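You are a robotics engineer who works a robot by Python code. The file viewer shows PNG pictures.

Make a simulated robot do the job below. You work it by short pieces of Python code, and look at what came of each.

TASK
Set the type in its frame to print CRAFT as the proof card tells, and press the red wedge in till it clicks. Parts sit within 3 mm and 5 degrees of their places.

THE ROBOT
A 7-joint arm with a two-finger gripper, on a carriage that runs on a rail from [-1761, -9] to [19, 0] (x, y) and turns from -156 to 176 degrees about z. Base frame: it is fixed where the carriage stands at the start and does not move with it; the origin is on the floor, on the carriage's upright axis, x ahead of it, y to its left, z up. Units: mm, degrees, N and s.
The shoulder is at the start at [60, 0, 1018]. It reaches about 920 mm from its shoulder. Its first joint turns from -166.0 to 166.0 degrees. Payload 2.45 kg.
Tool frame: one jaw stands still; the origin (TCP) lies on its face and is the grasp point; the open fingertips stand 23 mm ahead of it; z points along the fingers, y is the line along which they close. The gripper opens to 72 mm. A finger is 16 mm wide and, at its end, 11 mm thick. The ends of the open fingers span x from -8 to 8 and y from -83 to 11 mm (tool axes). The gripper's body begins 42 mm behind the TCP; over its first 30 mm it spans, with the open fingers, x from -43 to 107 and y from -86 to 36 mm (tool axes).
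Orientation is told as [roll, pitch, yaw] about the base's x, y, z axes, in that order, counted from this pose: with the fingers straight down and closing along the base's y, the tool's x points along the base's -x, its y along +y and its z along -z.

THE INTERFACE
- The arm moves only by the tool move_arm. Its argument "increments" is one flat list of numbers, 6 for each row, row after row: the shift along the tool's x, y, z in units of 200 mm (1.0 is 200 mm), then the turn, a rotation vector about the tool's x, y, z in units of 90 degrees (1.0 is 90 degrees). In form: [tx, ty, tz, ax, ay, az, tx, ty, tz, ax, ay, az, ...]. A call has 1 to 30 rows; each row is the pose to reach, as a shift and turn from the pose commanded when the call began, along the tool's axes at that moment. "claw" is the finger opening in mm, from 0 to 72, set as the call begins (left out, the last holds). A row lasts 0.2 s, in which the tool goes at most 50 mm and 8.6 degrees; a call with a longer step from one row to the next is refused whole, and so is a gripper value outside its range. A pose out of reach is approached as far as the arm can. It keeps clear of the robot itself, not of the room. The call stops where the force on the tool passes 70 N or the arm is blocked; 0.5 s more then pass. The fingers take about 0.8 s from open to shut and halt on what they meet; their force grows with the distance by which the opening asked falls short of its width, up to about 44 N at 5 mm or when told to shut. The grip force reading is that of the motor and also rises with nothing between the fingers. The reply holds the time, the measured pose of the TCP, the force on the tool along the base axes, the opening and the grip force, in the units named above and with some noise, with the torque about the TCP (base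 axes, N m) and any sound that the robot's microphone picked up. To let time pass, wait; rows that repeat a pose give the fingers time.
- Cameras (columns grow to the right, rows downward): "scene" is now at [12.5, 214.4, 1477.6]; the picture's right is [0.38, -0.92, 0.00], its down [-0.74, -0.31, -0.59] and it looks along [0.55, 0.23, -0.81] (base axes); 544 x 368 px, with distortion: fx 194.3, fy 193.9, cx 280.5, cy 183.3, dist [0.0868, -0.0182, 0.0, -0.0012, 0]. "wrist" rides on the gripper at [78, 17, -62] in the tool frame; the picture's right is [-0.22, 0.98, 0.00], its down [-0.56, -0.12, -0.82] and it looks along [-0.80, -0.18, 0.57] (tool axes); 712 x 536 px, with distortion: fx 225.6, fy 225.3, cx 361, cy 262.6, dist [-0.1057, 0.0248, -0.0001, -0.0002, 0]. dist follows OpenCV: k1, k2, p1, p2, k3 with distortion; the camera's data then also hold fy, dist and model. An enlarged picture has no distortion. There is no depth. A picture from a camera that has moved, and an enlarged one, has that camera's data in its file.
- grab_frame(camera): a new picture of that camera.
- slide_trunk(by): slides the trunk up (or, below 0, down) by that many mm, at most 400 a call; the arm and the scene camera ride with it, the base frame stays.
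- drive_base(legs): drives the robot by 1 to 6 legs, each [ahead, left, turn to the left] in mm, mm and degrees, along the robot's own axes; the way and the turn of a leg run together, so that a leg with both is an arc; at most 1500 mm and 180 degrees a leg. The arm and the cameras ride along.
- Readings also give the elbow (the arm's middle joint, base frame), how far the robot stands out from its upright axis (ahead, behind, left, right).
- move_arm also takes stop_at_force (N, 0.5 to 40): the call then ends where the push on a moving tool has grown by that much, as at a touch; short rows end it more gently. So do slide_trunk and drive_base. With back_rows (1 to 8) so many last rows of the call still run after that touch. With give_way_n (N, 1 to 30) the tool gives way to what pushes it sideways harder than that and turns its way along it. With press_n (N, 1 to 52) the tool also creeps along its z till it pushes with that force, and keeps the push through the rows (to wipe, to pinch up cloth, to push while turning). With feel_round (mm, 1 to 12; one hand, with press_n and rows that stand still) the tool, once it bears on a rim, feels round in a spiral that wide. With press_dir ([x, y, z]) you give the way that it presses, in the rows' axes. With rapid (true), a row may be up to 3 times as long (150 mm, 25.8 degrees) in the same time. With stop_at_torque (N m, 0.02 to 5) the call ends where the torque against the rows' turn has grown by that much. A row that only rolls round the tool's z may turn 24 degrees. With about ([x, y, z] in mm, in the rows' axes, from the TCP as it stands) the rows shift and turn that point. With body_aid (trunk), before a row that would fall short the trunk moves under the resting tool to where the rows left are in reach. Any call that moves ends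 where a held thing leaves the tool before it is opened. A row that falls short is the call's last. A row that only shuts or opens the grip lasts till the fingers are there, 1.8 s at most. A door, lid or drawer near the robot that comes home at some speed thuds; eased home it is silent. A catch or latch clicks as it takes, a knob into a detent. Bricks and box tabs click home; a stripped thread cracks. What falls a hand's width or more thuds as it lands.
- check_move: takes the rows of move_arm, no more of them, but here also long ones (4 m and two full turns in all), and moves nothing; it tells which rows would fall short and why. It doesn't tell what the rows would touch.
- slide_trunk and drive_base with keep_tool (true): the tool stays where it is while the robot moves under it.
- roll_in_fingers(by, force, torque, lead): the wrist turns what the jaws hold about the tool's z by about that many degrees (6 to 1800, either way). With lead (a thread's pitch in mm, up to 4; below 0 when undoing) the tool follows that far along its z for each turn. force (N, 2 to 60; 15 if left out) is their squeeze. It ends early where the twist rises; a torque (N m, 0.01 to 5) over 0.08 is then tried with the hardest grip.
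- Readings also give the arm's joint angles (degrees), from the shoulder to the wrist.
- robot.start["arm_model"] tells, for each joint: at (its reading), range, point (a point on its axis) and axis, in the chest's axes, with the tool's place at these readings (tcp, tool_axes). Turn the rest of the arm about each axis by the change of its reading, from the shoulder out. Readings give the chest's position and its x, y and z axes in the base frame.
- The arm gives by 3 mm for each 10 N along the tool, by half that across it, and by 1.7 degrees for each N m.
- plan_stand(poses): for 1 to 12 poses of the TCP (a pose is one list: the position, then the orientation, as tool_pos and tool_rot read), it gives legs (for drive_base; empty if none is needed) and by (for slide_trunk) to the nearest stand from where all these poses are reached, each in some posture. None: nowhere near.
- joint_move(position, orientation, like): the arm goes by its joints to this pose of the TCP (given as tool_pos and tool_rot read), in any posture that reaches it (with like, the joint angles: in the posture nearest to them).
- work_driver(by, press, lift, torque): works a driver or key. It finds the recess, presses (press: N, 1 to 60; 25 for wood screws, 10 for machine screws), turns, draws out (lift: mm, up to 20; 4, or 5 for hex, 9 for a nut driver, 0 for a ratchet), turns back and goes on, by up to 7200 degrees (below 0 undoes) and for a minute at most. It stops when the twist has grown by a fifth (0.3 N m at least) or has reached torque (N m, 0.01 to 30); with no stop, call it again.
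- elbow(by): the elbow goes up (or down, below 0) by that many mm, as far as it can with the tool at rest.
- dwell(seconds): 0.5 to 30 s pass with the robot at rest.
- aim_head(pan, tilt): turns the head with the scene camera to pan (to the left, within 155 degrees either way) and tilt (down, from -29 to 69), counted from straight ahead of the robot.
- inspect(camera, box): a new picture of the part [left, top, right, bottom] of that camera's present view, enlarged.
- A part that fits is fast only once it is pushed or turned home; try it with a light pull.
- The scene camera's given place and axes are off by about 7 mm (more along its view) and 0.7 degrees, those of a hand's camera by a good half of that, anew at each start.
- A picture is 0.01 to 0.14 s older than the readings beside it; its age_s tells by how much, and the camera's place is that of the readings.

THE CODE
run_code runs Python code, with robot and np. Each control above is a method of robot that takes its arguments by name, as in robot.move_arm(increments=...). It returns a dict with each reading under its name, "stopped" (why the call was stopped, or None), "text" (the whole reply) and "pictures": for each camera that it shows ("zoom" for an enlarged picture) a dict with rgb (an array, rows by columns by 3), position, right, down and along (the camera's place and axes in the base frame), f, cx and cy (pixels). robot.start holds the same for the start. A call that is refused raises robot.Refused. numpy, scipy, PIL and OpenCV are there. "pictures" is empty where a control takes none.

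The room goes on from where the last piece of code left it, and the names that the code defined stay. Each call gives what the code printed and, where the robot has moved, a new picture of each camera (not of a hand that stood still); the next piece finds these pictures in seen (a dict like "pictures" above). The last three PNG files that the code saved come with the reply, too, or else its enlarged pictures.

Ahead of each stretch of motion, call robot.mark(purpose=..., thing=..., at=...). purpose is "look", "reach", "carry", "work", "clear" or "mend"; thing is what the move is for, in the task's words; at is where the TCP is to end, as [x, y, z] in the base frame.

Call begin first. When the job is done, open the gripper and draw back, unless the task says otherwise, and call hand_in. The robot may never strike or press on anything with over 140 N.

Request:
begin()

```text
The code runs in /workdir/runs/start0.
clock: 0.0
tool_pos: [358.9, 75.8, 1100.8]
tool_rot: [0.1, 0.1, -0.1]
force: [-0.4, -0.2, -0.6]
ft_torque: [0.0, -0.02, 0.0]
finger_gap: 72.0
grip_force: 0.1
joint angles: [-10.3, -3.2, 3.8, 126.0, -18.1, 67.2, -4.4]
elbow: [75.7, 3.4, 1426.4]
trunk travel left (down, up): [-501.0, 89.0]
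robot x, y, heading: [-2.0, -0.2, 0.1]
stands out: [413.0, 1971.0, 247.0, 219.0]
chest position: [-0.4, -0.5, 1017.6]
chest axes: [[1.0, 0.0, 0.0], [0.0, 1.0, 0.0], [0.0, 0.0, 1.0]]
head pan, tilt: [22.4, 53.6]
at 0 s; pictures: scene, wrist
```

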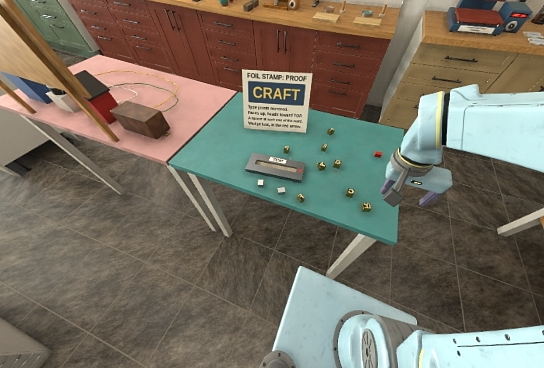

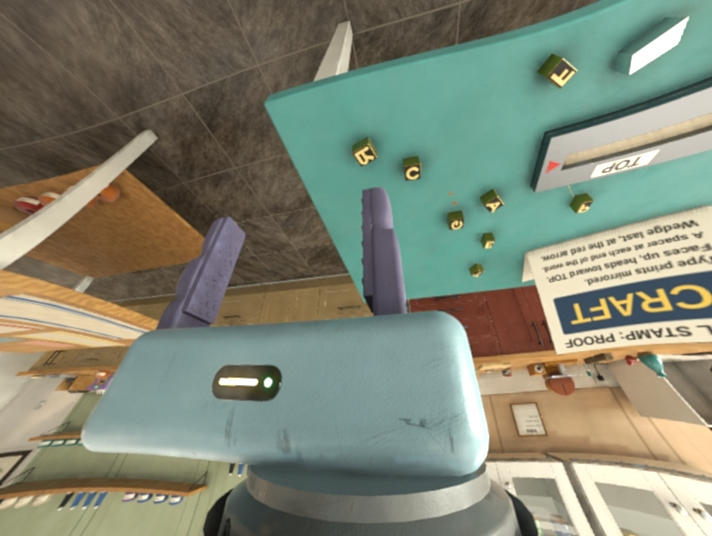

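```python
from PIL import Image
import cv2, json
print({k:v for k,v in robot.start.items() if k not in('pictures','text')})
for k,p in robot.start['pictures'].items():
    print(k,{a:b for a,b in p.items() if a!='rgb'})
def save(p,name):
    Image.fromarray(p['rgb'] if isinstance(p,dict) else p).save(name)
z1=robot.inspect(camera='scene',box=[230,60,330,140])['pictures']['zoom']; save(z1,'a.png')
z2=robot.inspect(camera='scene',box=[235,135,325,205])['pictures']['zoom']; save(z2,'b.png')
z3=robot.inspect(camera='scene',box=[290,115,400,220])['pictures']['zoom']; save(z3,'c.png')
print({a:b for a,b in z2.items() if a!='rgb'}, z2['rgb'].shape)
```

```text
{'stopped': None, 'clock': 0.0, 'tool_pos': [358.9, 75.8, 1100.8], 'tool_rot': [0.1, 0.1, -0.1], 'force': [-0.4, -0.2, -0.6], 'ft_torque': [0.0, -0.02, 0.0], 'finger_gap': 72.0, 'grip_force': 0.1, 'joint angles': [-10.3, -3.2, 3.8, 126.0, -18.1, 67.2, -4.4], 'elbow': [75.7, 3.4, 1426.4], 'trunk travel left (down, up)': [-501.0, 89.0], 'robot x, y, heading': [-2.0, -0.2, 0.1], 'stands out': [413.0, 1971.0, 247.0, 219.0], 'chest position': [-0.4, -0.5, 1017.6], 'chest axes': [[1.0, 0.0, 0.0], [0.0, 1.0, 0.0], [0.0, 0.0, 1.0]], 'head pan, tilt': [22.4, 53.6], 'arm_model': {'at': [-10.3, -3.24, 3.84, 126.0, -18.12, 67.17, -4.37], 'range': [[-164.0, 164.0], [-84.0, 118.0], [-147.0, 147.0], [2.0, 147.0], [-164.0, 164.0], [-164.0, 164.0], [-172.0, 172.0]], 'point': [[60.0, 0.0, -168.4], [60.0, 0.0, 0.0], [53.2, -1.2, 121.6], [74.5, 5.2, 407.4], [179.2, 31.5, 383.5], [359.0, 76.4, 264.2], [359.0, 76.3, 194.2]], 'axis': [[0.0, 0.0, -1.0], [-0.1789, 0.9839, 0.0], [-0.0557, -0.0101, 0.9984], [-0.2443, 0.9697, -0.0038], [0.816, 0.2034, -0.5411], [0.066, 0.8633, -0.5003], [0.0, -0.0001, -1.0]], 'slides': [False, False, False, False,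 False, False, False], 'tcp': [359.0, 76.3, 82.6], 'tool_axes': [[-1.0, 0.0, 0.0], [0.0, 1.0, -0.0001], [0.0, -0.0001, -1.0]]}}
scene {'position': array([  12.5,  214.4, 1477.6]), 'right': array([ 0.3804, -0.9248,  0.    ]), 'down': array([-0.7447, -0.3063, -0.5929]), 'along': array([ 0.5484,  0.2255, -0.8053]), 'f': 194.3, 'cx': 280.5, 'cy': 183.3, 'fy': 193.9, 'dist': array([ 0.0868, -0.0182,  0.    , -0.0012,  0.    ]), 'model': 'radial', 'age_s': 0.031}
wrist {'position': array([ 281.5,   96.3, 1163.8]), 'right': array([ 2.169e-01,  9.762e-01, -3.000e-04]), 'down': array([ 0.5594, -0.124 ,  0.8196]), 'along': array([ 0.8001, -0.1779, -0.573 ]), 'f': 225.6, 'cx': 361.0, 'cy': 262.6, 'fy': 225.3, 'dist': array([-1.057e-01,  2.480e-02, -1.000e-04, -2.000e-04,  0.000e+00]), 'model': 'radial', 'age_s': 0.039}
{'position': array([  12.5,  214.4, 1477.6]), 'right': array([ 0.3804, -0.9248,  0.    ]), 'down': array([-0.7447, -0.3063, -0.5929]), 'along': array([ 0.5484,  0.2255, -0.8053]), 'f': 1031.8, 'cx': 274.3, 'cy': 255.7, 'age_s': 0.031} (371, 544, 3)
at 0 s; pictures: a.png, b.png, c.png
```

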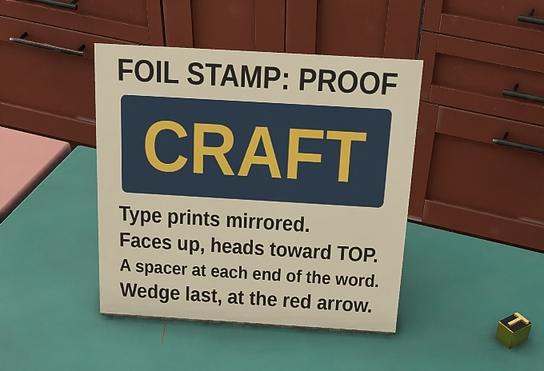

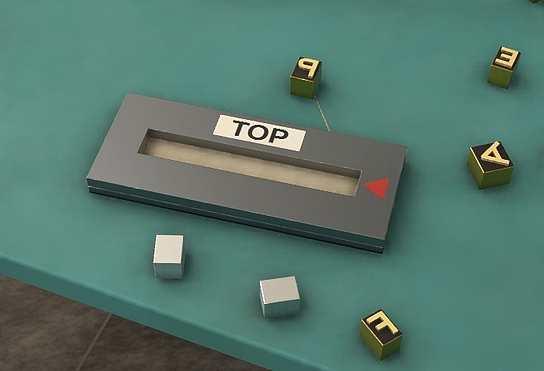

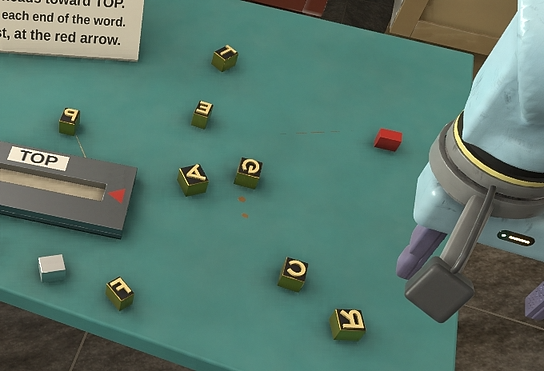

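```python
w1=robot.inspect(camera='wrist',box=[340,120,520,290])['pictures']['zoom']; save(w1,'a.png')
w2=robot.inspect(camera='wrist',box=[520,70,712,230])['pictures']['zoom']; save(w2,'b.png')
w3=robot.inspect(camera='wrist',box=[520,0,712,130])['pictures']['zoom']; save(w3,'c.png')
for z in (w1,w2,w3): print({a:b for a,b in z.items() if a!='rgb'}, z['rgb'].shape)
```

```text
{'position': array([ 281.5,   96.3, 1163.8]), 'right': array([ 2.169e-01,  9.762e-01, -3.000e-04]), 'down': array([ 0.5594, -0.124 ,  0.8196]), 'along': array([ 0.8001, -0.1779, -0.573 ]), 'f': 657.2, 'cx': 134.6, 'cy': 454.4, 'age_s': 0.039} (539, 712, 3)
{'position': array([ 281.5,   96.3, 1163.8]), 'right': array([ 2.169e-01,  9.762e-01, -3.000e-04]), 'down': array([ 0.5594, -0.124 ,  0.8196]), 'along': array([ 0.8001, -0.1779, -0.573 ]), 'f': 667.9, 'cx': -467.2, 'cy': 640.7, 'age_s': 0.039} (539, 712, 3)
{'position': array([ 281.5,   96.3, 1163.8]), 'right': array([ 2.169e-01,  9.762e-01, -3.000e-04]), 'down': array([ 0.5594, -0.124 ,  0.8196]), 'along': array([ 0.8001, -0.1779, -0.573 ]), 'f': 768.8, 'cx': -589.8, 'cy': 1019.3, 'age_s': 0.039} (539, 712, 3)
at 0 s; pictures: a.png, b.png, c.png
```

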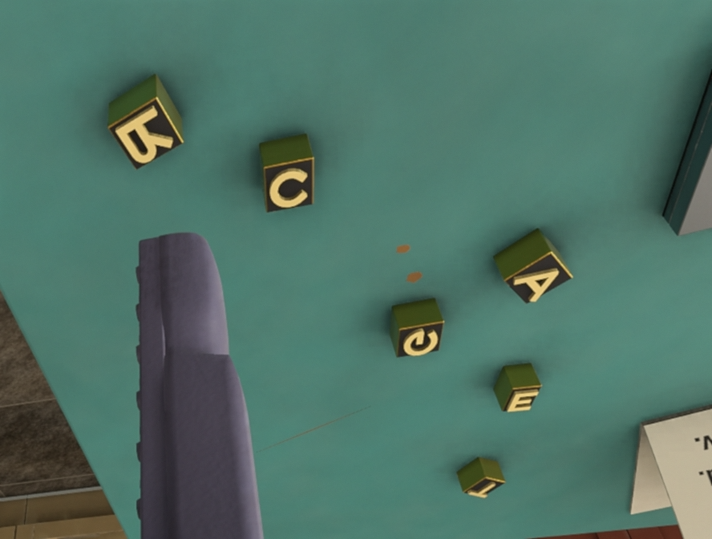

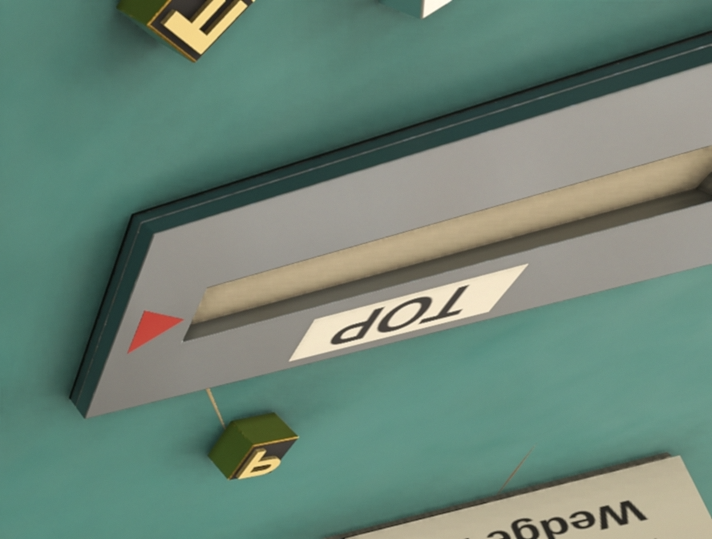

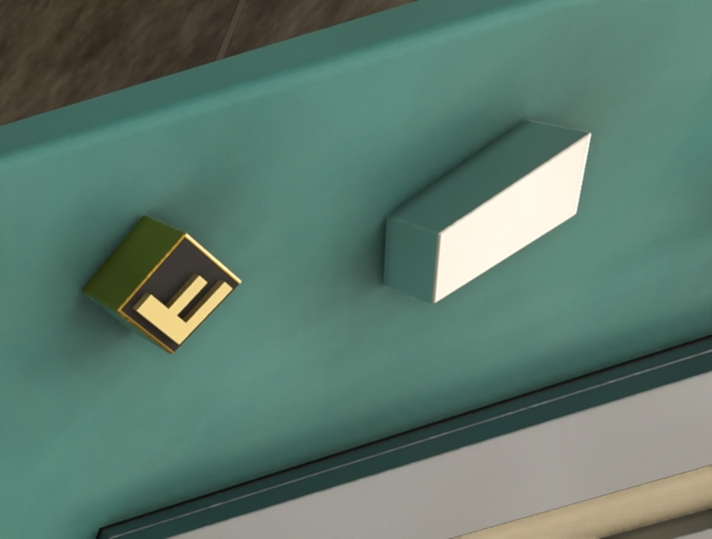

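```python
def ray(p,u,v):
    f=p['f']; fy=p.get('fy',f)
    if 'dist' in p and p['dist'] is not None:
        K=np.array([[f,0,p['cx']],[0,fy,p['cy']],[0,0,1.]])
        q=cv2.undistortPointsIter(np.array([[[u,v]]],float),K,np.array(p['dist'],float),None,None,(cv2.TERM_CRITERIA_COUNT|cv2.TERM_CRITERIA_EPS,100,1e-9))[0,0]
    else: q=[(u-p['cx'])/f,(v-p['cy'])/fy]
    d=q[0]*np.array(p['right'])+q[1]*np.array(p['down'])+np.array(p['along'])
    return np.array(p['position'],float),d/np.linalg.norm(d)
def onz(p,u,v,z):
    o,d=ray(p,u,v); return o+d*(z-o[2])/d[2]
def tri(obs):
    A=np.zeros((3,3));b=np.zeros(3);R=[]
    for p,u,v in obs:
        o,d=ray(p,u,v);M=np.eye(3)-np.outer(d,d);A+=M;b+=M@o;R.append((M,o))
    x=np.linalg.solve(A,b)
    return x,[round(float(np.linalg.norm(M@(x-o))),1) for M,o in R]
def proj(p,X):
    X=np.atleast_2d(np.array(X,float))-np.array(p['position'])
    c=np.stack([X@np.array(p['right']),X@np.array(p['down']),X@np.array(p['along'])],1)
    x=c[:,0]/c[:,2];y=c[:,1]/c[:,2]
    f=p['f']; fy=p.get('fy',f)
    if 'dist' in p and p['dist'] is not None:
        k1,k2,p1,p2,k3=p['dist'];r2=x*x+y*y;s=1+k1*r2+k2*r2**2+k3*r2**3
        x,y=x*s+2*p1*x*y+p2*(r2+2*x*x),y*s+p1*(r2+2*y*y)+2*p2*x*y
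    return np.stack([x*f+p['cx'],y*fy+p['cy']],1)
np.set_printoptions(precision=1,suppress=True,linewidth=150)
pts={'R':[(z3,350,319),(w1,145,133)],'C':[(z3,295,268),(w1,289,186)],'G':[(z3,251,166),(w1,421,340)],'A':[(z3,194,173),(w1,539,280)],'E':[(z3,204,107),(w1,523,400)],'T':[(z3,226,51),(w1,484,486)],
'P':[(z2,307,68),(w2,264,461)],'F':[(z2,381,326),(w3,180,294)],
'fr_near_right':[(z2,385,239),(w2,153,234)],'fr_far_right':[(z2,407,146),(w2,86,417)],'slot_nr':[(z2,357,196),(w2,206,288)],'slot_fr':[(z2,361,169),(w2,184,341)],'arrow':[(z2,362,186),(w2,183,320)]}
for k,o in pts.items(): print(k,*tri(o))
```

```text
R [427.7  71.  899.5] [3.2, 3.2]
C [479.6 129.5 881.1] [3.6, 3.6]
G [608.8 205.  875.3] [4.1, 4.1]
A [572.4 263.3 876.1] [3.7, 3.7]
E [687.7 282.3 873.5] [4.2, 4.2]
T [820.  284.9 863.1] [4.4, 4.4]
P [604.7 430.1 879.2] [3.5, 3.5]
F [386.5 289.6 883.2] [3.1, 3.1]
fr_near_right [461.  312.2 878.6] [3.3, 3.3]
fr_far_right [556.3 326.9 875.3] [3.8, 3.8]
slot_nr [490.  344.6 879.9] [3.6, 3.6]
slot_fr [518.3 351.5 877.1] [4.0, 4.0]
arrow [505.8 345.7 875.6] [2.4, 2.4]
at 0 s; pictures: none, as the robot has not moved
```

```python
def ortho(p,x0,x1,y0,y1,z,s):
    # picture: up = +x, left = +y
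    W=int((y1-y0)*s);H=int((x1-x0)*s)
    yy=y1-(np.arange(W))/s; xx=x1-(np.arange(H))/s
    Y,X=np.meshgrid(yy,xx)
    P=np.stack([X.ravel(),Y.ravel(),np.full(X.size,z)],1)
    uv=proj(p,P).reshape(H,W,2).astype(np.float32)
    return cv2.remap(p['rgb'],uv[...,0],uv[...,1],cv2.INTER_CUBIC)
S=[]
for box in ([232,140,322,200],[240,160,330,220],[310,160,400,220],[305,120,395,180],[270,120,360,180]):
    S.append(robot.inspect(camera='scene',box=box)['pictures']['zoom'])
M=None
for p in S:
    o=ortho(p,330,850,20,560,882,2)
    M=o if M is None else np.where((M.sum(2,keepdims=True)>0)&(cv2.erode((M.sum(2)>0).astype(np.uint8),np.ones((7,7)))[...,None]>0),M,o)
save(M,'a.png')
zw=robot.inspect(camera='scene',box=[363,144,393,164])['pictures']['zoom']; save(zw,'b.png')
zs=robot.inspect(camera='scene',box=[250,172,292,200])['pictures']['zoom']; save(zs,'c.png')
print(zw['f'],zs['f'])
```

```text
3262.4 2521.0
at 0 s; pictures: a.png, b.png, c.png
```

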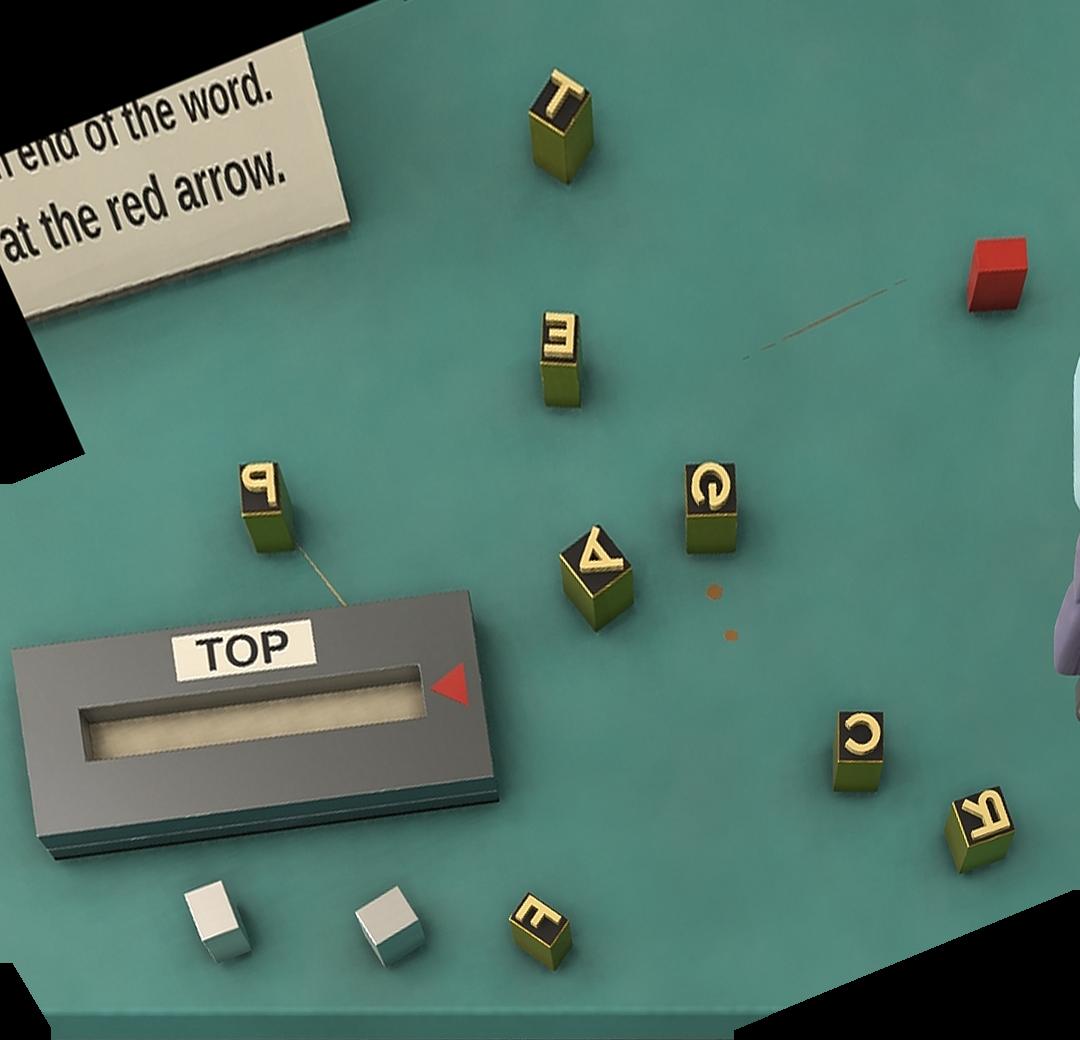

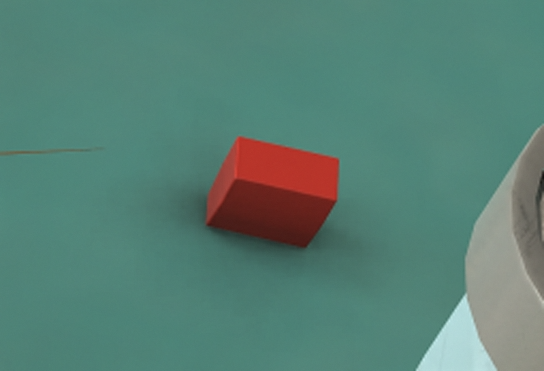

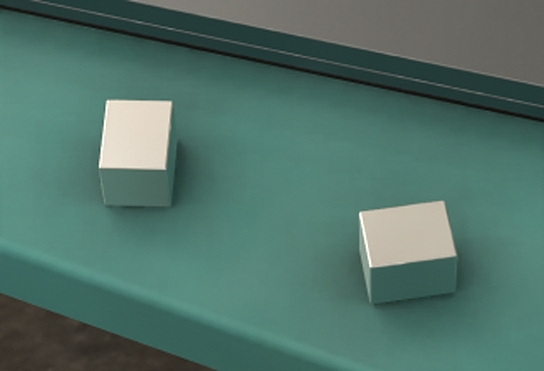

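```python
from scipy.spatial.transform import Rotation as Rot
sc=robot.start['pictures']['scene']
P0={'T':(800,279),'F':(391.5,291),'A':(570,262),'R':(442,69),'C':(481.5,130),'S1':(395,454),'S2':(393,366.5),'W':(722,60)}
ZS={}
tiles=[]
for k,(x,y) in P0.items():
    u,v=proj(sc,[x,y,872])[0]
    ZS[k]=robot.inspect(camera='scene',box=[u-15,v-10,u+15,v+10])['pictures']['zoom']
    tiles.append(ortho(ZS[k],x-45,x+25,y-30,y+30,882,5))
save(np.vstack([np.hstack(tiles[:4]),np.hstack(tiles[4:])]),'a.png')
for rot in ([0,0,53],[0,-10,53],[0,-15,53],[0,-20,53],[0,-25,53],[0,-30,53]):
    print(rot,robot.plan_stand(poses=[[800,279,890]+rot])['text'])
for x in (720,740,760,780):
    print(x,robot.plan_stand(poses=[[x,279,890,0,0,53]])['text'])
```

```text
[0, 0, 53] legs: None
by: None
[0, -10, 53] legs: None
by: None
[0, -15, 53] legs: None
by: None
[0, -20, 53] legs: None
by: None
[0, -25, 53] legs: None
by: None
[0, -30, 53] legs: None
by: None
720 legs: None
by: None
740 legs: None
by: None
760 legs: None
by: None
780 legs: None
by: None
at 0 s; pictures: scene, wrist, a.png
```

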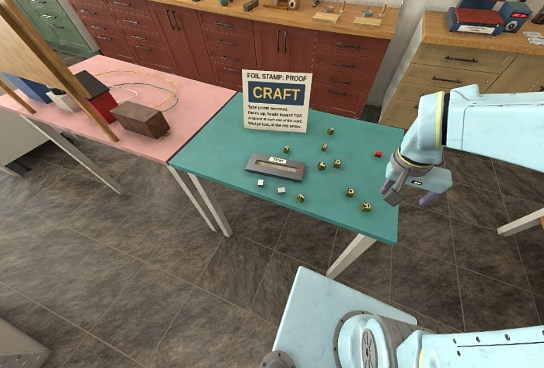

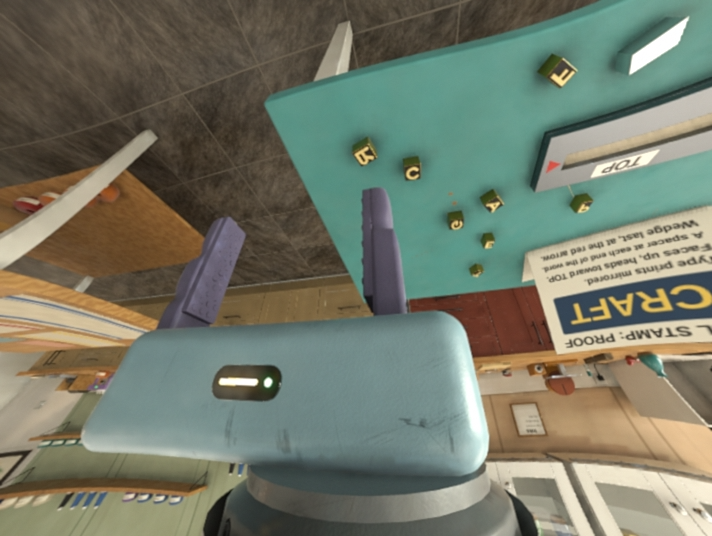

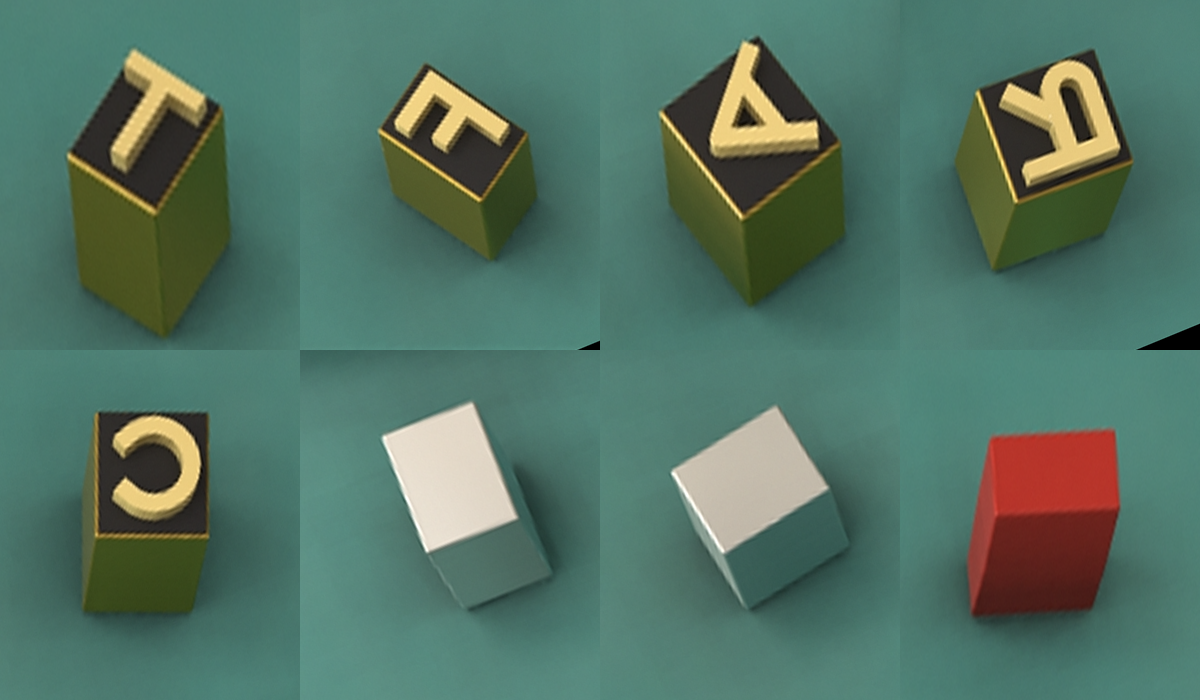

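```python
R0=np.diag([-1.,1,-1])
def Rm(rot): return Rot.from_euler('xyz',rot,degrees=True).as_matrix()@R0
def rpy(R): return Rot.from_matrix(R@R0).as_euler('xyz',degrees=True)
cmd={'p':np.array([359.0,75.8,1100.6]),'R':Rm([0,0,0])}
def row(p,R,base=None):
    b=base or cmd
    return list(b['R'].T@(np.array(p)-b['p'])/200)+list(Rot.from_matrix(b['R'].T@R).as_rotvec(degrees=True)/90)
for p,rot in (([800,279,890],[0,0,53]),([800,279,890],[0,-25,53]),([720,279,890],[0,0,53]),([680,279,890],[0,0,53]),([722,60,890],[0,0,3]),([494,510,890],[0,0,98]),([494,510,890],[0,0,-82])):
    print(p,rot,robot.check_move(increments=row(p,Rm(rot)))['text'])
    print('   ',robot.plan_stand(poses=[p+rot])['text'].replace('\n',' '))
am=robot.start['arm_model']
pt=np.array(am['point']);ax=np.array(am['axis'])
print(np.linalg.norm(pt[3]-pt[1]),np.linalg.norm(pt[5]-pt[3]),np.linalg.norm(pt[6]-pt[3]))
```

```text
[800, 279, 890] [0, 0, 53] would fall short: row 1 (row 1: the arm is stretched; short by 67.0 mm and 7.0 degrees; no clear posture reaches the last pose from here; with body_aid the robot looks for a place from which the rows are in reach)
    legs: None by: None
[800, 279, 890] [0, -25, 53] every row is in reach
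    legs: None by: None
[720, 279, 890] [0, 0, 53] every row is in reach
    legs: None by: None
[680, 279, 890] [0, 0, 53] every row is in reach
    legs: [[16.5, 0.1, 0.0]] by: 0.0
[722, 60, 890] [0, 0, 3] every row is in reach
    legs: [[16.5, 0.1, 0.0]] by: 0.0
[494, 510, 890] [0, 0, 98] every row is in reach
    legs: [[16.5, 0.1, 0.0]] by: 0.0
[494, 510, 890] [0, 0, -82] every row is in reach
    legs: [[16.5, 0.1, 0.0]] by: 0.0
407.6911208255583 326.3677833365297 362.5599260811928
at 0 s; pictures: scene, wrist
```

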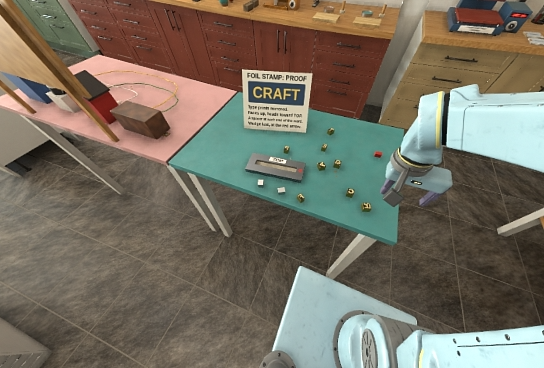

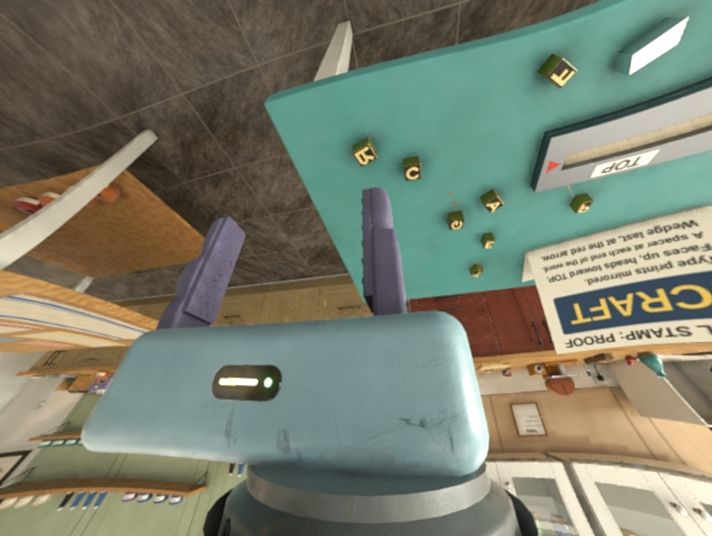

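```python
wr=robot.start['pictures']['wrist']
Rt=Rm(robot.start['tool_rot']);pt0=np.array(robot.start['tool_pos'])
np.set_printoptions(precision=3)
print(Rt.T@(wr['position']-pt0),Rt.T@wr['right'],Rt.T@wr['down'],Rt.T@wr['along'])
for i in range(4):
    g=robot.grab_frame(camera='wrist'); print({k:v for k,v in g.items() if k not in('pictures',)}, g['pictures']['wrist']['position'],g['pictures']['wrist']['along'])
def draw(p,pts,img=None,col=(255,0,0),close=True):
    img=p['rgb'].copy() if img is None else img
    uv=proj(p,pts)
    cv2.polylines(img,[np.round(uv*16).astype(np.int32)],close,col,1,cv2.LINE_AA,4)
    return img
f1=robot.inspect(camera='wrist',box=[310,175,450,280])['pictures']['zoom']
f2=robot.inspect(camera='wrist',box=[140,205,300,325])['pictures']['zoom']
T=lambda q:(np.array(q)@Rt.T+pt0)
a=draw(f1,T([[8,0,-20],[8,0,23],[8,11,23],[8,11,-20]]),close=False)
b=draw(f2,T([[8,-72,-20],[8,-72,23],[8,-83,23],[8,-83,-20]]),close=False)
b=draw(f2,T([[8,-72,23],[-8,-72,23],[-8,-72,-20]]),b,close=False)
save(a,'a.png');save(b,'b.png')
```

```text
[ 77.545  20.475 -62.829] [-0.215  0.977  0.002] [-0.558 -0.122 -0.821] [-0.801 -0.178  0.571]
{'stopped': None, 'text': 'taken', 'taken': ''} [ 281.5   96.3 1163.8] [ 0.8   -0.178 -0.573]
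{'stopped': None, 'text': 'taken', 'taken': ''} [ 281.5   96.3 1163.8] [ 0.8   -0.178 -0.573]
{'stopped': None, 'text': 'taken', 'taken': ''} [ 281.5   96.3 1163.8] [ 0.8   -0.178 -0.573]
{'stopped': None, 'text': 'taken', 'taken': ''} [ 281.5   96.3 1163.8] [ 0.8   -0.178 -0.573]
at 0 s; pictures: a.png, b.png
```

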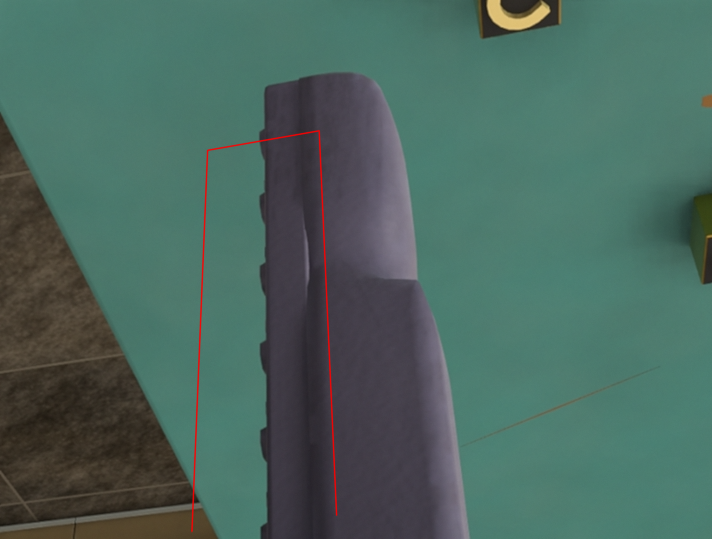

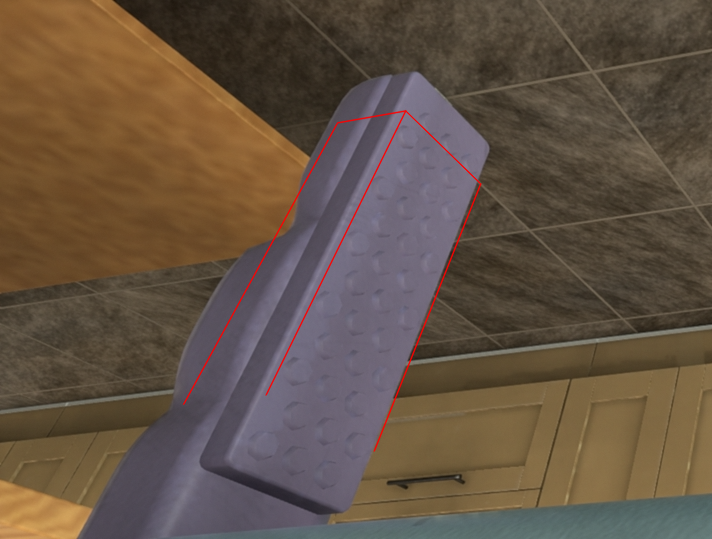

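```python
obs=[(f1,264,86,[8,0,23]),(f2,418,70,[8,-72,23]),(f2,491,145,[-8,-72,23])]
A=np.zeros((3,3));b=np.zeros(3)
for p,u,v,X in obs:
    d=Rt.T@ray(p,u,v)[1];Mx=np.eye(3)-np.outer(d,d);A+=Mx;b+=Mx@np.array(X,float)
c=np.linalg.solve(A,b);print(c)
for p,u,v,X in obs:
    d=Rt.T@ray(p,u,v)[1];Mx=np.eye(3)-np.outer(d,d);print(Mx@(X-c))
q0=np.array(am['at'])
def fk(q):
    R=np.eye(3);t=np.zeros(3);pts=[]
    for i in range(7):
        pts.append(R@pt[i]+t)
        Ri=Rot.from_rotvec(ax[i]/np.linalg.norm(ax[i])*np.radians(q[i]-q0[i])).as_matrix()
        t=R@(pt[i]-Ri@pt[i])+t;R=R@Ri
    return R@np.array(am['tcp'])+t,R@np.array(am['tool_axes']).T,pts
rng=np.array(am['range'])
def ik(p,R,q,chest=(0,0,1017.6),hd=0,n=30):
    Rc=Rot.from_euler('z',hd,degrees=True).as_matrix()
    p=Rc.T@(np.array(p)-chest);R=Rc.T@R
    q=np.array(q,float);pa,Ra,_=fk(q)
    rv=Rot.from_matrix(R@Ra.T).as_rotvec()
    for s in list(np.linspace(0,1,n))+[1]*10:
        pg=pa+(p-pa)*s;Rg=Rot.from_rotvec(rv*s).as_matrix()@Ra
        for it in range(2):
            pc,Rcur,_=fk(q);e=np.r_[(pg-pc)/300,Rot.from_matrix(Rg@Rcur.T).as_rotvec()]
            J=np.zeros((6,7))
            for i in range(7):
                dq=q.copy();dq[i]+=.01;p2,R2,_=fk(dq);J[:,i]=np.r_[(p2-pc)/300,Rot.from_matrix(R2@Rcur.T).as_rotvec()]/np.radians(.01)
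            q=np.clip(q+np.degrees(J.T@np.linalg.solve(J@J.T+1e-3*np.eye(6),e)),rng[:,0],rng[:,1])
    return q,np.linalg.norm(e[:3])*300
np.set_printoptions(precision=1)
for ch,hd in (((0,0,1017.6),0),((19,0,1050),20)):
    q=q0
    for nm,p,rot in (('S2',[393,366,890],[0,0,32]),('pl',[482,505,895],[0,0,98]),('T',[790,286,890],[0,-18,57]),('pl',[482,485,895],[0,-18,98]),('F',[391,291,890],[0,0,146]),('pl',[482,465,895],[0,0,98]),('A',[578,252,890],[0,0,218]),('pl',[482,445,895],[0,0,98]),('R',[442,79,890],[0,0,18]),('W',[722,70,890],[0,0,3])):
        q,e=ik(p,Rm(rot),q,ch,hd);print(nm,q,round(e,1))
```

```text
[ 71.186  13.612 -62.946]
[ 0.269 -0.11   0.182]
[ 0.264 -0.081  0.114]
[-0.533  0.191 -0.296]
S2 [-37.6  38.4  13.9 107.5 -25.6  41.6  18. ] 0.0
pl [-37.8  59.1  26.7  64.1 -46.2  73.3 -53.5] 0.0
T [-15.3  79.1  26.6  18.5 -39.   81.8 -59.6] 7.2
pl [-24.1  55.9  37.9  80.3 -37.6  48.  -48.2] 0.0
F [-11.3  39.4  40.2 118.6 -53.9  43.3 -76.5] 0.0
pl [-32.5  55.3  29.2  74.1 -46.9  67.8 -50.4] 0.0
A [   4.7   58.8   54.3   88.7  -72.5   71.6 -172. ] 0.0
pl [-24.6  56.8  41.2  78.5 -59.   69.9 -44.2] 0.0
R [ 10.7  31.5  28.  128.4 -40.7  31.2  17.5] 0.0
W [  4.5  60.1  23.6  61.5 -43.6  73.8  -4.7] 0.0
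S2 [-22.8  39.2   6.1 113.4 -16.5  32.2  14.7] 0.0
pl [-18.6  57.1  21.6  73.4 -39.6  62.8 -50.3] 0.0
T [  8.2  74.   21.7  36.1 -29.2  67.3 -55.1] 0.0
pl [ -5.6  54.3  31.7  87.7 -29.6  38.4 -49.2] 0.0
F [  2.4  38.7  29.7 124.1 -50.3  31.8 -73.8] 0.0
pl [-14.8  53.5  22.   82.2 -38.8  57.2 -48.9] 0.0
A [  22.7   55.4   44.3   94.8  -64.    59.1 -172. ] 0.0
pl [-11.5  52.3  24.5  86.1 -41.2  55.4 -46.9] 0.0
R [ 16.   32.2   6.2 132.5 -16.9  18.3  -1.5] 0.0
W [ 18.   58.1   4.8  68.3 -22.1  63.  -12.6] 0.0
at 0 s; pictures: none, as the robot has not moved
```

```python
VIEWS=[]
last=robot.start
def snap(X,half=59,cam='wrist'):
    base=robot.grab_frame(camera=cam)['pictures'][cam]
    b2=fix(base) if cam=='wrist' else base
    u,v=proj(b2,X)[0];H,W=base['rgb'].shape[:2];hv=half*H/W
    u=min(max(u,half),W-half);v=min(max(v,hv),H-hv)
    z=dict(robot.inspect(camera=cam,box=[u-half,v-hv,u+half,v+hv])['pictures']['zoom'])
    return z
CG=np.array([77.545,20.475,-62.829])
RG=Rt.T@np.stack([wr['right'],wr['down'],wr['along']],1)
U_,_,V_=np.linalg.svd(RG);RG=U_@V_
CAL={'c':np.array([72.5,14.5,-62.5]),'r':np.zeros(3)}
def toolof(p):
    Rc=np.stack([p['right'],p['down'],p['along']],1);U,_,V=np.linalg.svd(Rc);Rc=U@V
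    R=Rc@RG.T;return np.array(p['position'])-R@CG,R
def fix(p,cal=None):
    cal=cal or CAL
    t,R=toolof(p);Rc=R@Rot.from_rotvec(cal['r'],degrees=True).as_matrix()@RG
    q=dict(p);q.update(position=t+R@cal['c'],right=Rc[:,0],down=Rc[:,1],along=Rc[:,2]);return q
def show(r):
    print({k:r.get(k) for k in('stopped','clock','tool_pos','tool_rot','force','ft_torque','finger_gap','grip_force','joint angles')})
    for l in r['text'].split('\n'):
        if not any(l.startswith(k) for k in('clock','tool_pos','tool_rot','force:','ft_torque','finger_gap','grip_force','joint angles','elbow','trunk travel','robot x','stands out','chest','head pan')): print('  >',l)
robot.mark(purpose='reach',thing='first spacer',at=[383,450,892])
last=robot.drive_base(legs=[[20,0,20]]);print(last['text'])
```

```text
clock: 1.7
tool_pos: [329.3, 192.7, 1101.0]
tool_rot: [0.0, 0.0, 19.5]
force: [-0.4, 0.3, 0.6]
ft_torque: [0.04, 0.02, 0.01]
finger_gap: 72.0
grip_force: 0.2
joint angles: [-10.3, -3.2, 3.8, 126.0, -18.1, 67.2, -4.4]
elbow: [84.4, 29.4, 1423.7]
trunk travel left (down, up): [-501.0, 89.0]
robot x, y, heading: [19.4, 0.0, 19.4]
stands out: [413.0, 1917.0, 769.0, 218.0]
chest position: [17.5, 0.7, 1018.5]
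chest axes: [[0.9426, 0.3339, -0.0001], [-0.3339, 0.9426, -0.0001], [0.0001, 0.0001, 1.0]]
head pan, tilt: [22.4, 53.6]
at 2 s; pictures: scene, wrist
```

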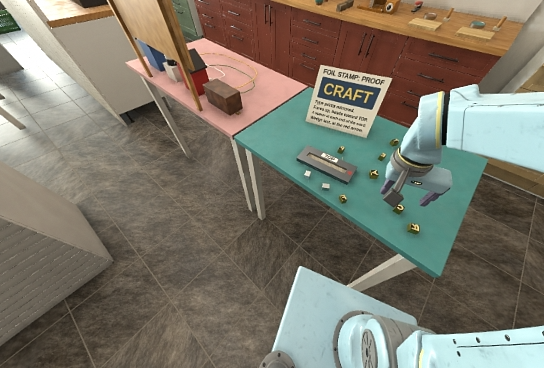

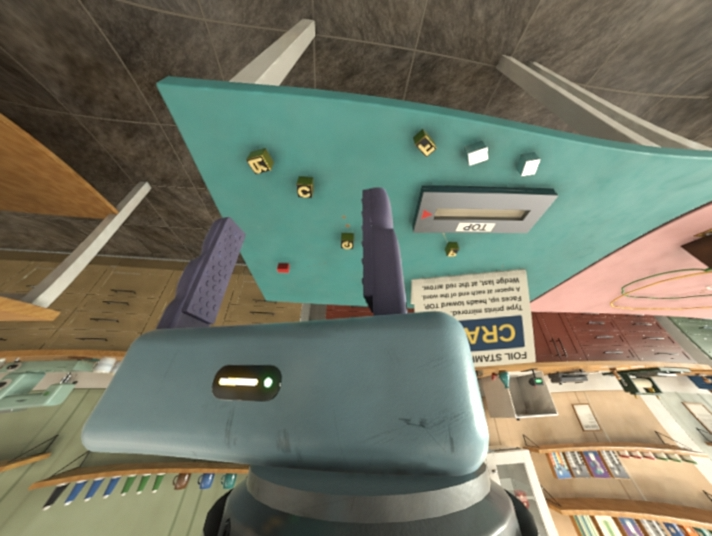

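```python
V1a=snap([494,433,878],80);V1b=snap([393,372,878],72);V1c=snap([470,110,878],59)
save(V1a,'a.png');save(V1b,'b.png');save(V1c,'c.png')
S1a=snap([450,420,878],45,'scene')
print(toolof(V1a)[0],rpy(toolof(V1a)[1]))
```

```text
[ 330.1  190.2 1098.8] [ 0.1  0.1 19.3]
at 2 s; pictures: a.png, b.png, c.png
```

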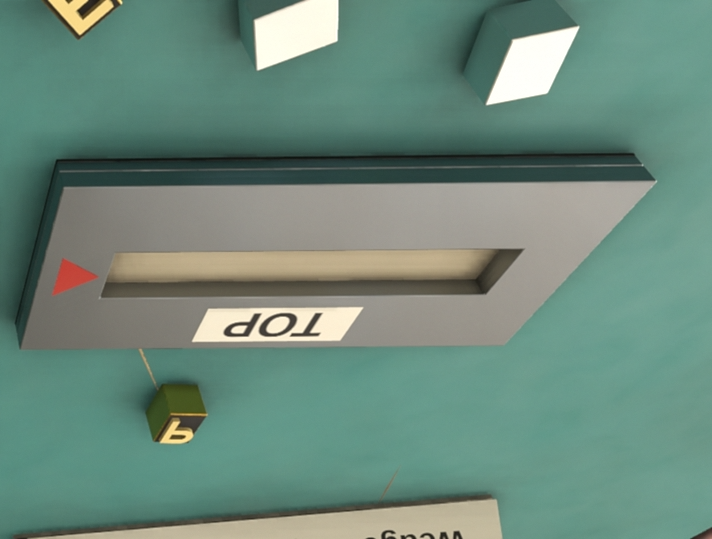

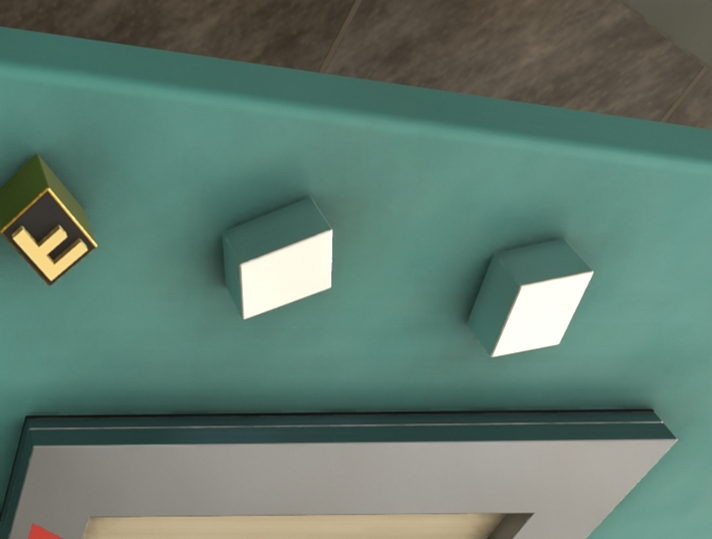

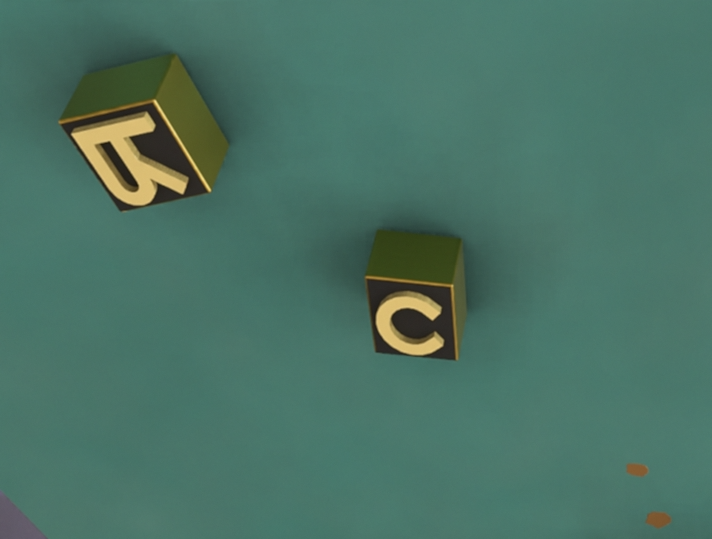

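```python
print(seen['wrist']['position'],V1a['position'],V1c['position'],last['pictures']['wrist']['position'] if last['pictures'] else None, seen['scene']['position'])
O={'fr_nr':[(w2,153,234),(V1a,64,187)],'fr_fr':[(w2,86,417),(V1a,21,349)],'sl_nr':[(w2,206,288),(V1a,115,254)],'sl_fr':[(w2,184,341),(V1a,101,298)],
'S2a':[(w3,439,234),(V1b,240,264)],'S2b':[(w3,591,133),(V1b,332,229)],'S2c':[(w3,578,212),(V1b,331,288)],'S2d':[(w3,435,303),(V1b,244,319)],
'S2a0':[(w3,386,219),(V1b,222,232)],'S2b0':[(w3,528,120),(V1b,311,197)],
'Ra':[(w1,108,127),(V1c,59,122)],'Rb':[(w1,156,97),(V1c,156,99)],'Rc':[(w1,184,141),(V1c,211,191)],'Ca':[(w1,263,167),(V1c,366,276)],'Cb':[(w1,314,157),(V1c,453,285)],'Cc':[(w1,314,204),(V1c,458,360)]}
for k,o in O.items(): print(k,*tri([(fix(p),u,v) for p,u,v in o]),*tri(o))
```

```text
[ 250.3  183.8 1161.9] [ 250.3  183.8 1161.9] [ 250.3  183.8 1161.9] None [ -43.   207.  1477.6]
fr_nr [458.3 300.  882.9] [1.0, 1.0] [450.4 303.1 886.2] [1.9, 1.9]
fr_fr [546.9 311.5 883.4] [1.1, 1.1] [537.9 314.4 886.9] [1.8, 1.8]
sl_nr [486.1 331.4 884.3] [0.9, 0.9] [478.2 334.4 887.3] [1.7, 1.7]
sl_fr [510.5 335.2 884.6] [1.1, 1.1] [502.3 338.1 887.7] [1.9, 1.9]
S2a [386.9 334.9 887.7] [1.1, 1.1] [380.  338.1 890.5] [2.0, 2.0]
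S2b [374.  354.7 888.5] [1.0, 1.0] [367.3 357.9 891.1] [1.9, 1.9]
S2c [389.5 364.3 889.1] [0.8, 0.8] [382.7 367.5 891.5] [1.7, 1.7]
S2d [402.6 344.9 887.9] [1.0, 1.0] [395.6 348.  890.5] [1.9, 1.9]
S2a0 [386.9 334.7 869.7] [1.1, 1.1] [380.  337.7 872.8] [2.1, 2.1]
S2b0 [373.7 354.5 870.8] [0.9, 0.9] [367.  357.5 873.7] [1.9, 1.9]
Ra [431.9  45.8 883.6] [0.7, 0.7] [423.   52.4 889.2] [1.8, 1.8]
Rb [424.9  68.4 881.6] [0.7, 0.7] [416.2  74.5 887.1] [1.8, 1.8]
Rc [444.6  77.  884.9] [0.7, 0.7] [435.5  83.  890.4] [1.7, 1.7]
Ca [466.1 110.3 882.3] [0.8, 0.8] [456.7 115.7 887.7] [1.7, 1.7]
Cb [464.5 132.7 884.7] [0.9, 0.9] [455.3 137.7 889.9] [1.8, 1.8]
Cc [488.5 132.7 884.9] [1.1, 1.1] [478.8 137.6 890.2] [2.0, 2.0]
at 2 s; pictures: none, as the robot has not moved
```

```python
from scipy.spatial.transform import Slerp
from scipy.ndimage import gaussian_filter1d
cmd={'p':np.array([329.7,191.7,1100.3]),'R':Rm([0,0,19.45])}
LOG=[]
def path(way,vmax=42.,wmax=7.6,blend=12.,ease=2):
    # way: list of (p,R); returns poses on one smooth path
    P=[cmd['p']]+[np.array(w[0],float) for w in way];Rs=[cmd['R']]+[w[1] for w in way]
    pos=[];quat=[]
    for i in range(len(P)-1):
        ang=np.degrees(Rot.from_matrix(Rs[i].T@Rs[i+1]).magnitude());d=np.linalg.norm(P[i+1]-P[i])
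        v=way[i][2] if len(way[i])>2 else vmax
        n=max(2,int(np.ceil(50*max(d/v,ang/wmax))))
        s=np.arange(n)/n
        pos+=list(P[i]+np.outer(s,P[i+1]-P[i]));quat+=list(Slerp([0,1],Rot.from_matrix([Rs[i],Rs[i+1]]))(s).as_quat())
    pos.append(P[-1]);quat.append(Rot.from_matrix(Rs[-1]).as_quat())
    quat=np.array(quat)
    for i in range(1,len(quat)):
        if quat[i]@quat[i-1]<0: quat[i]*=-1
    X=np.hstack([pos,quat]);pad=int(2.5*blend)
    X=np.vstack([[X[0]]*pad,X,[X[-1]]*pad]);X=gaussian_filter1d(X,blend,axis=0,mode='nearest',truncate=2.5)
    n=int(np.ceil((len(X)-1)/50));idx=np.round(np.linspace(0,len(X)-1,n+1)).astype(int)[1:]
    out=[(X[i,:3],Rot.from_quat(X[i,3:]).as_matrix()) for i in idx];out[-1]=(P[-1],Rs[-1])
    return out
def go(way,claw=None,check=True,pk={},poses=None,**kw):
    global last
    poses=poses or path(way,**pk)
    while poses:
        now,poses=poses[:30],poses[30:]
        inc=[float(x) for p,R in now for x in row(p,R)]
        if check:
            t=robot.check_move(increments=inc)['text']
            if 'every row is in reach' not in t: print('NOT MOVED:',t);raise RuntimeError(t)
        if claw is not None: kw['claw']=claw
        last=robot.move_arm(increments=inc,**kw)
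        if last['stopped']:
            cmd['p']=np.array(last['tool_pos'],float);cmd['R']=now[-1][1] if np.degrees(Rot.from_matrix(now[-1][1].T@Rm(last['tool_rot'])).magnitude())<1 else Rm(last['tool_rot']);poses=[]
        else: cmd['p'],cmd['R']=np.array(now[-1][0],float),now[-1][1]
    show(last)
    g=robot.grab_frame(camera='wrist')['pictures']['wrist'];t,R=toolof(g)
    print('  cmd',cmd['p'],rpy(cmd['R']),'by cam',t,rpy(R),'chest',last.get('chest position'))
    LOG.append((cmd['p'].copy(),cmd['R'].copy(),last['tool_pos'],last['tool_rot'],t,R))
    return last
go([([392,365,985],Rm([0,0,72]))],claw=40)
V2a=snap([497,418,883],125);V2b=snap([390,440,880],59);V2c=snap([388,350,880],59)
save(V2a,'a.png');save(V2b,'b.png');save(V2c,'c.png')
```

```text
{'stopped': None, 'clock': 4.1, 'tool_pos': [392.7, 366.1, 984.8], 'tool_rot': [-0.1, 0.0, 72.0], 'force': [-0.5, -0.6, -0.4], 'ft_torque': [-0.02, -0.03, 0.0], 'finger_gap': 39.8, 'grip_force': 0.2, 'joint angles': [-17.3, 26.5, 14.0, 108.5, -23.1, 53.8, -30.8]}
  > joints allow a turn about the tool's z of: [330.0, -170.0]
  cmd [392. 365. 985.] [ 0.  0. 72.] by cam [395.5 365.8 984.6] [-0.   0.3 71.9] chest [17.5, 0.8, 1018.5]
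at 4 s; pictures: scene, wrist, a.png, b.png, c.png
```

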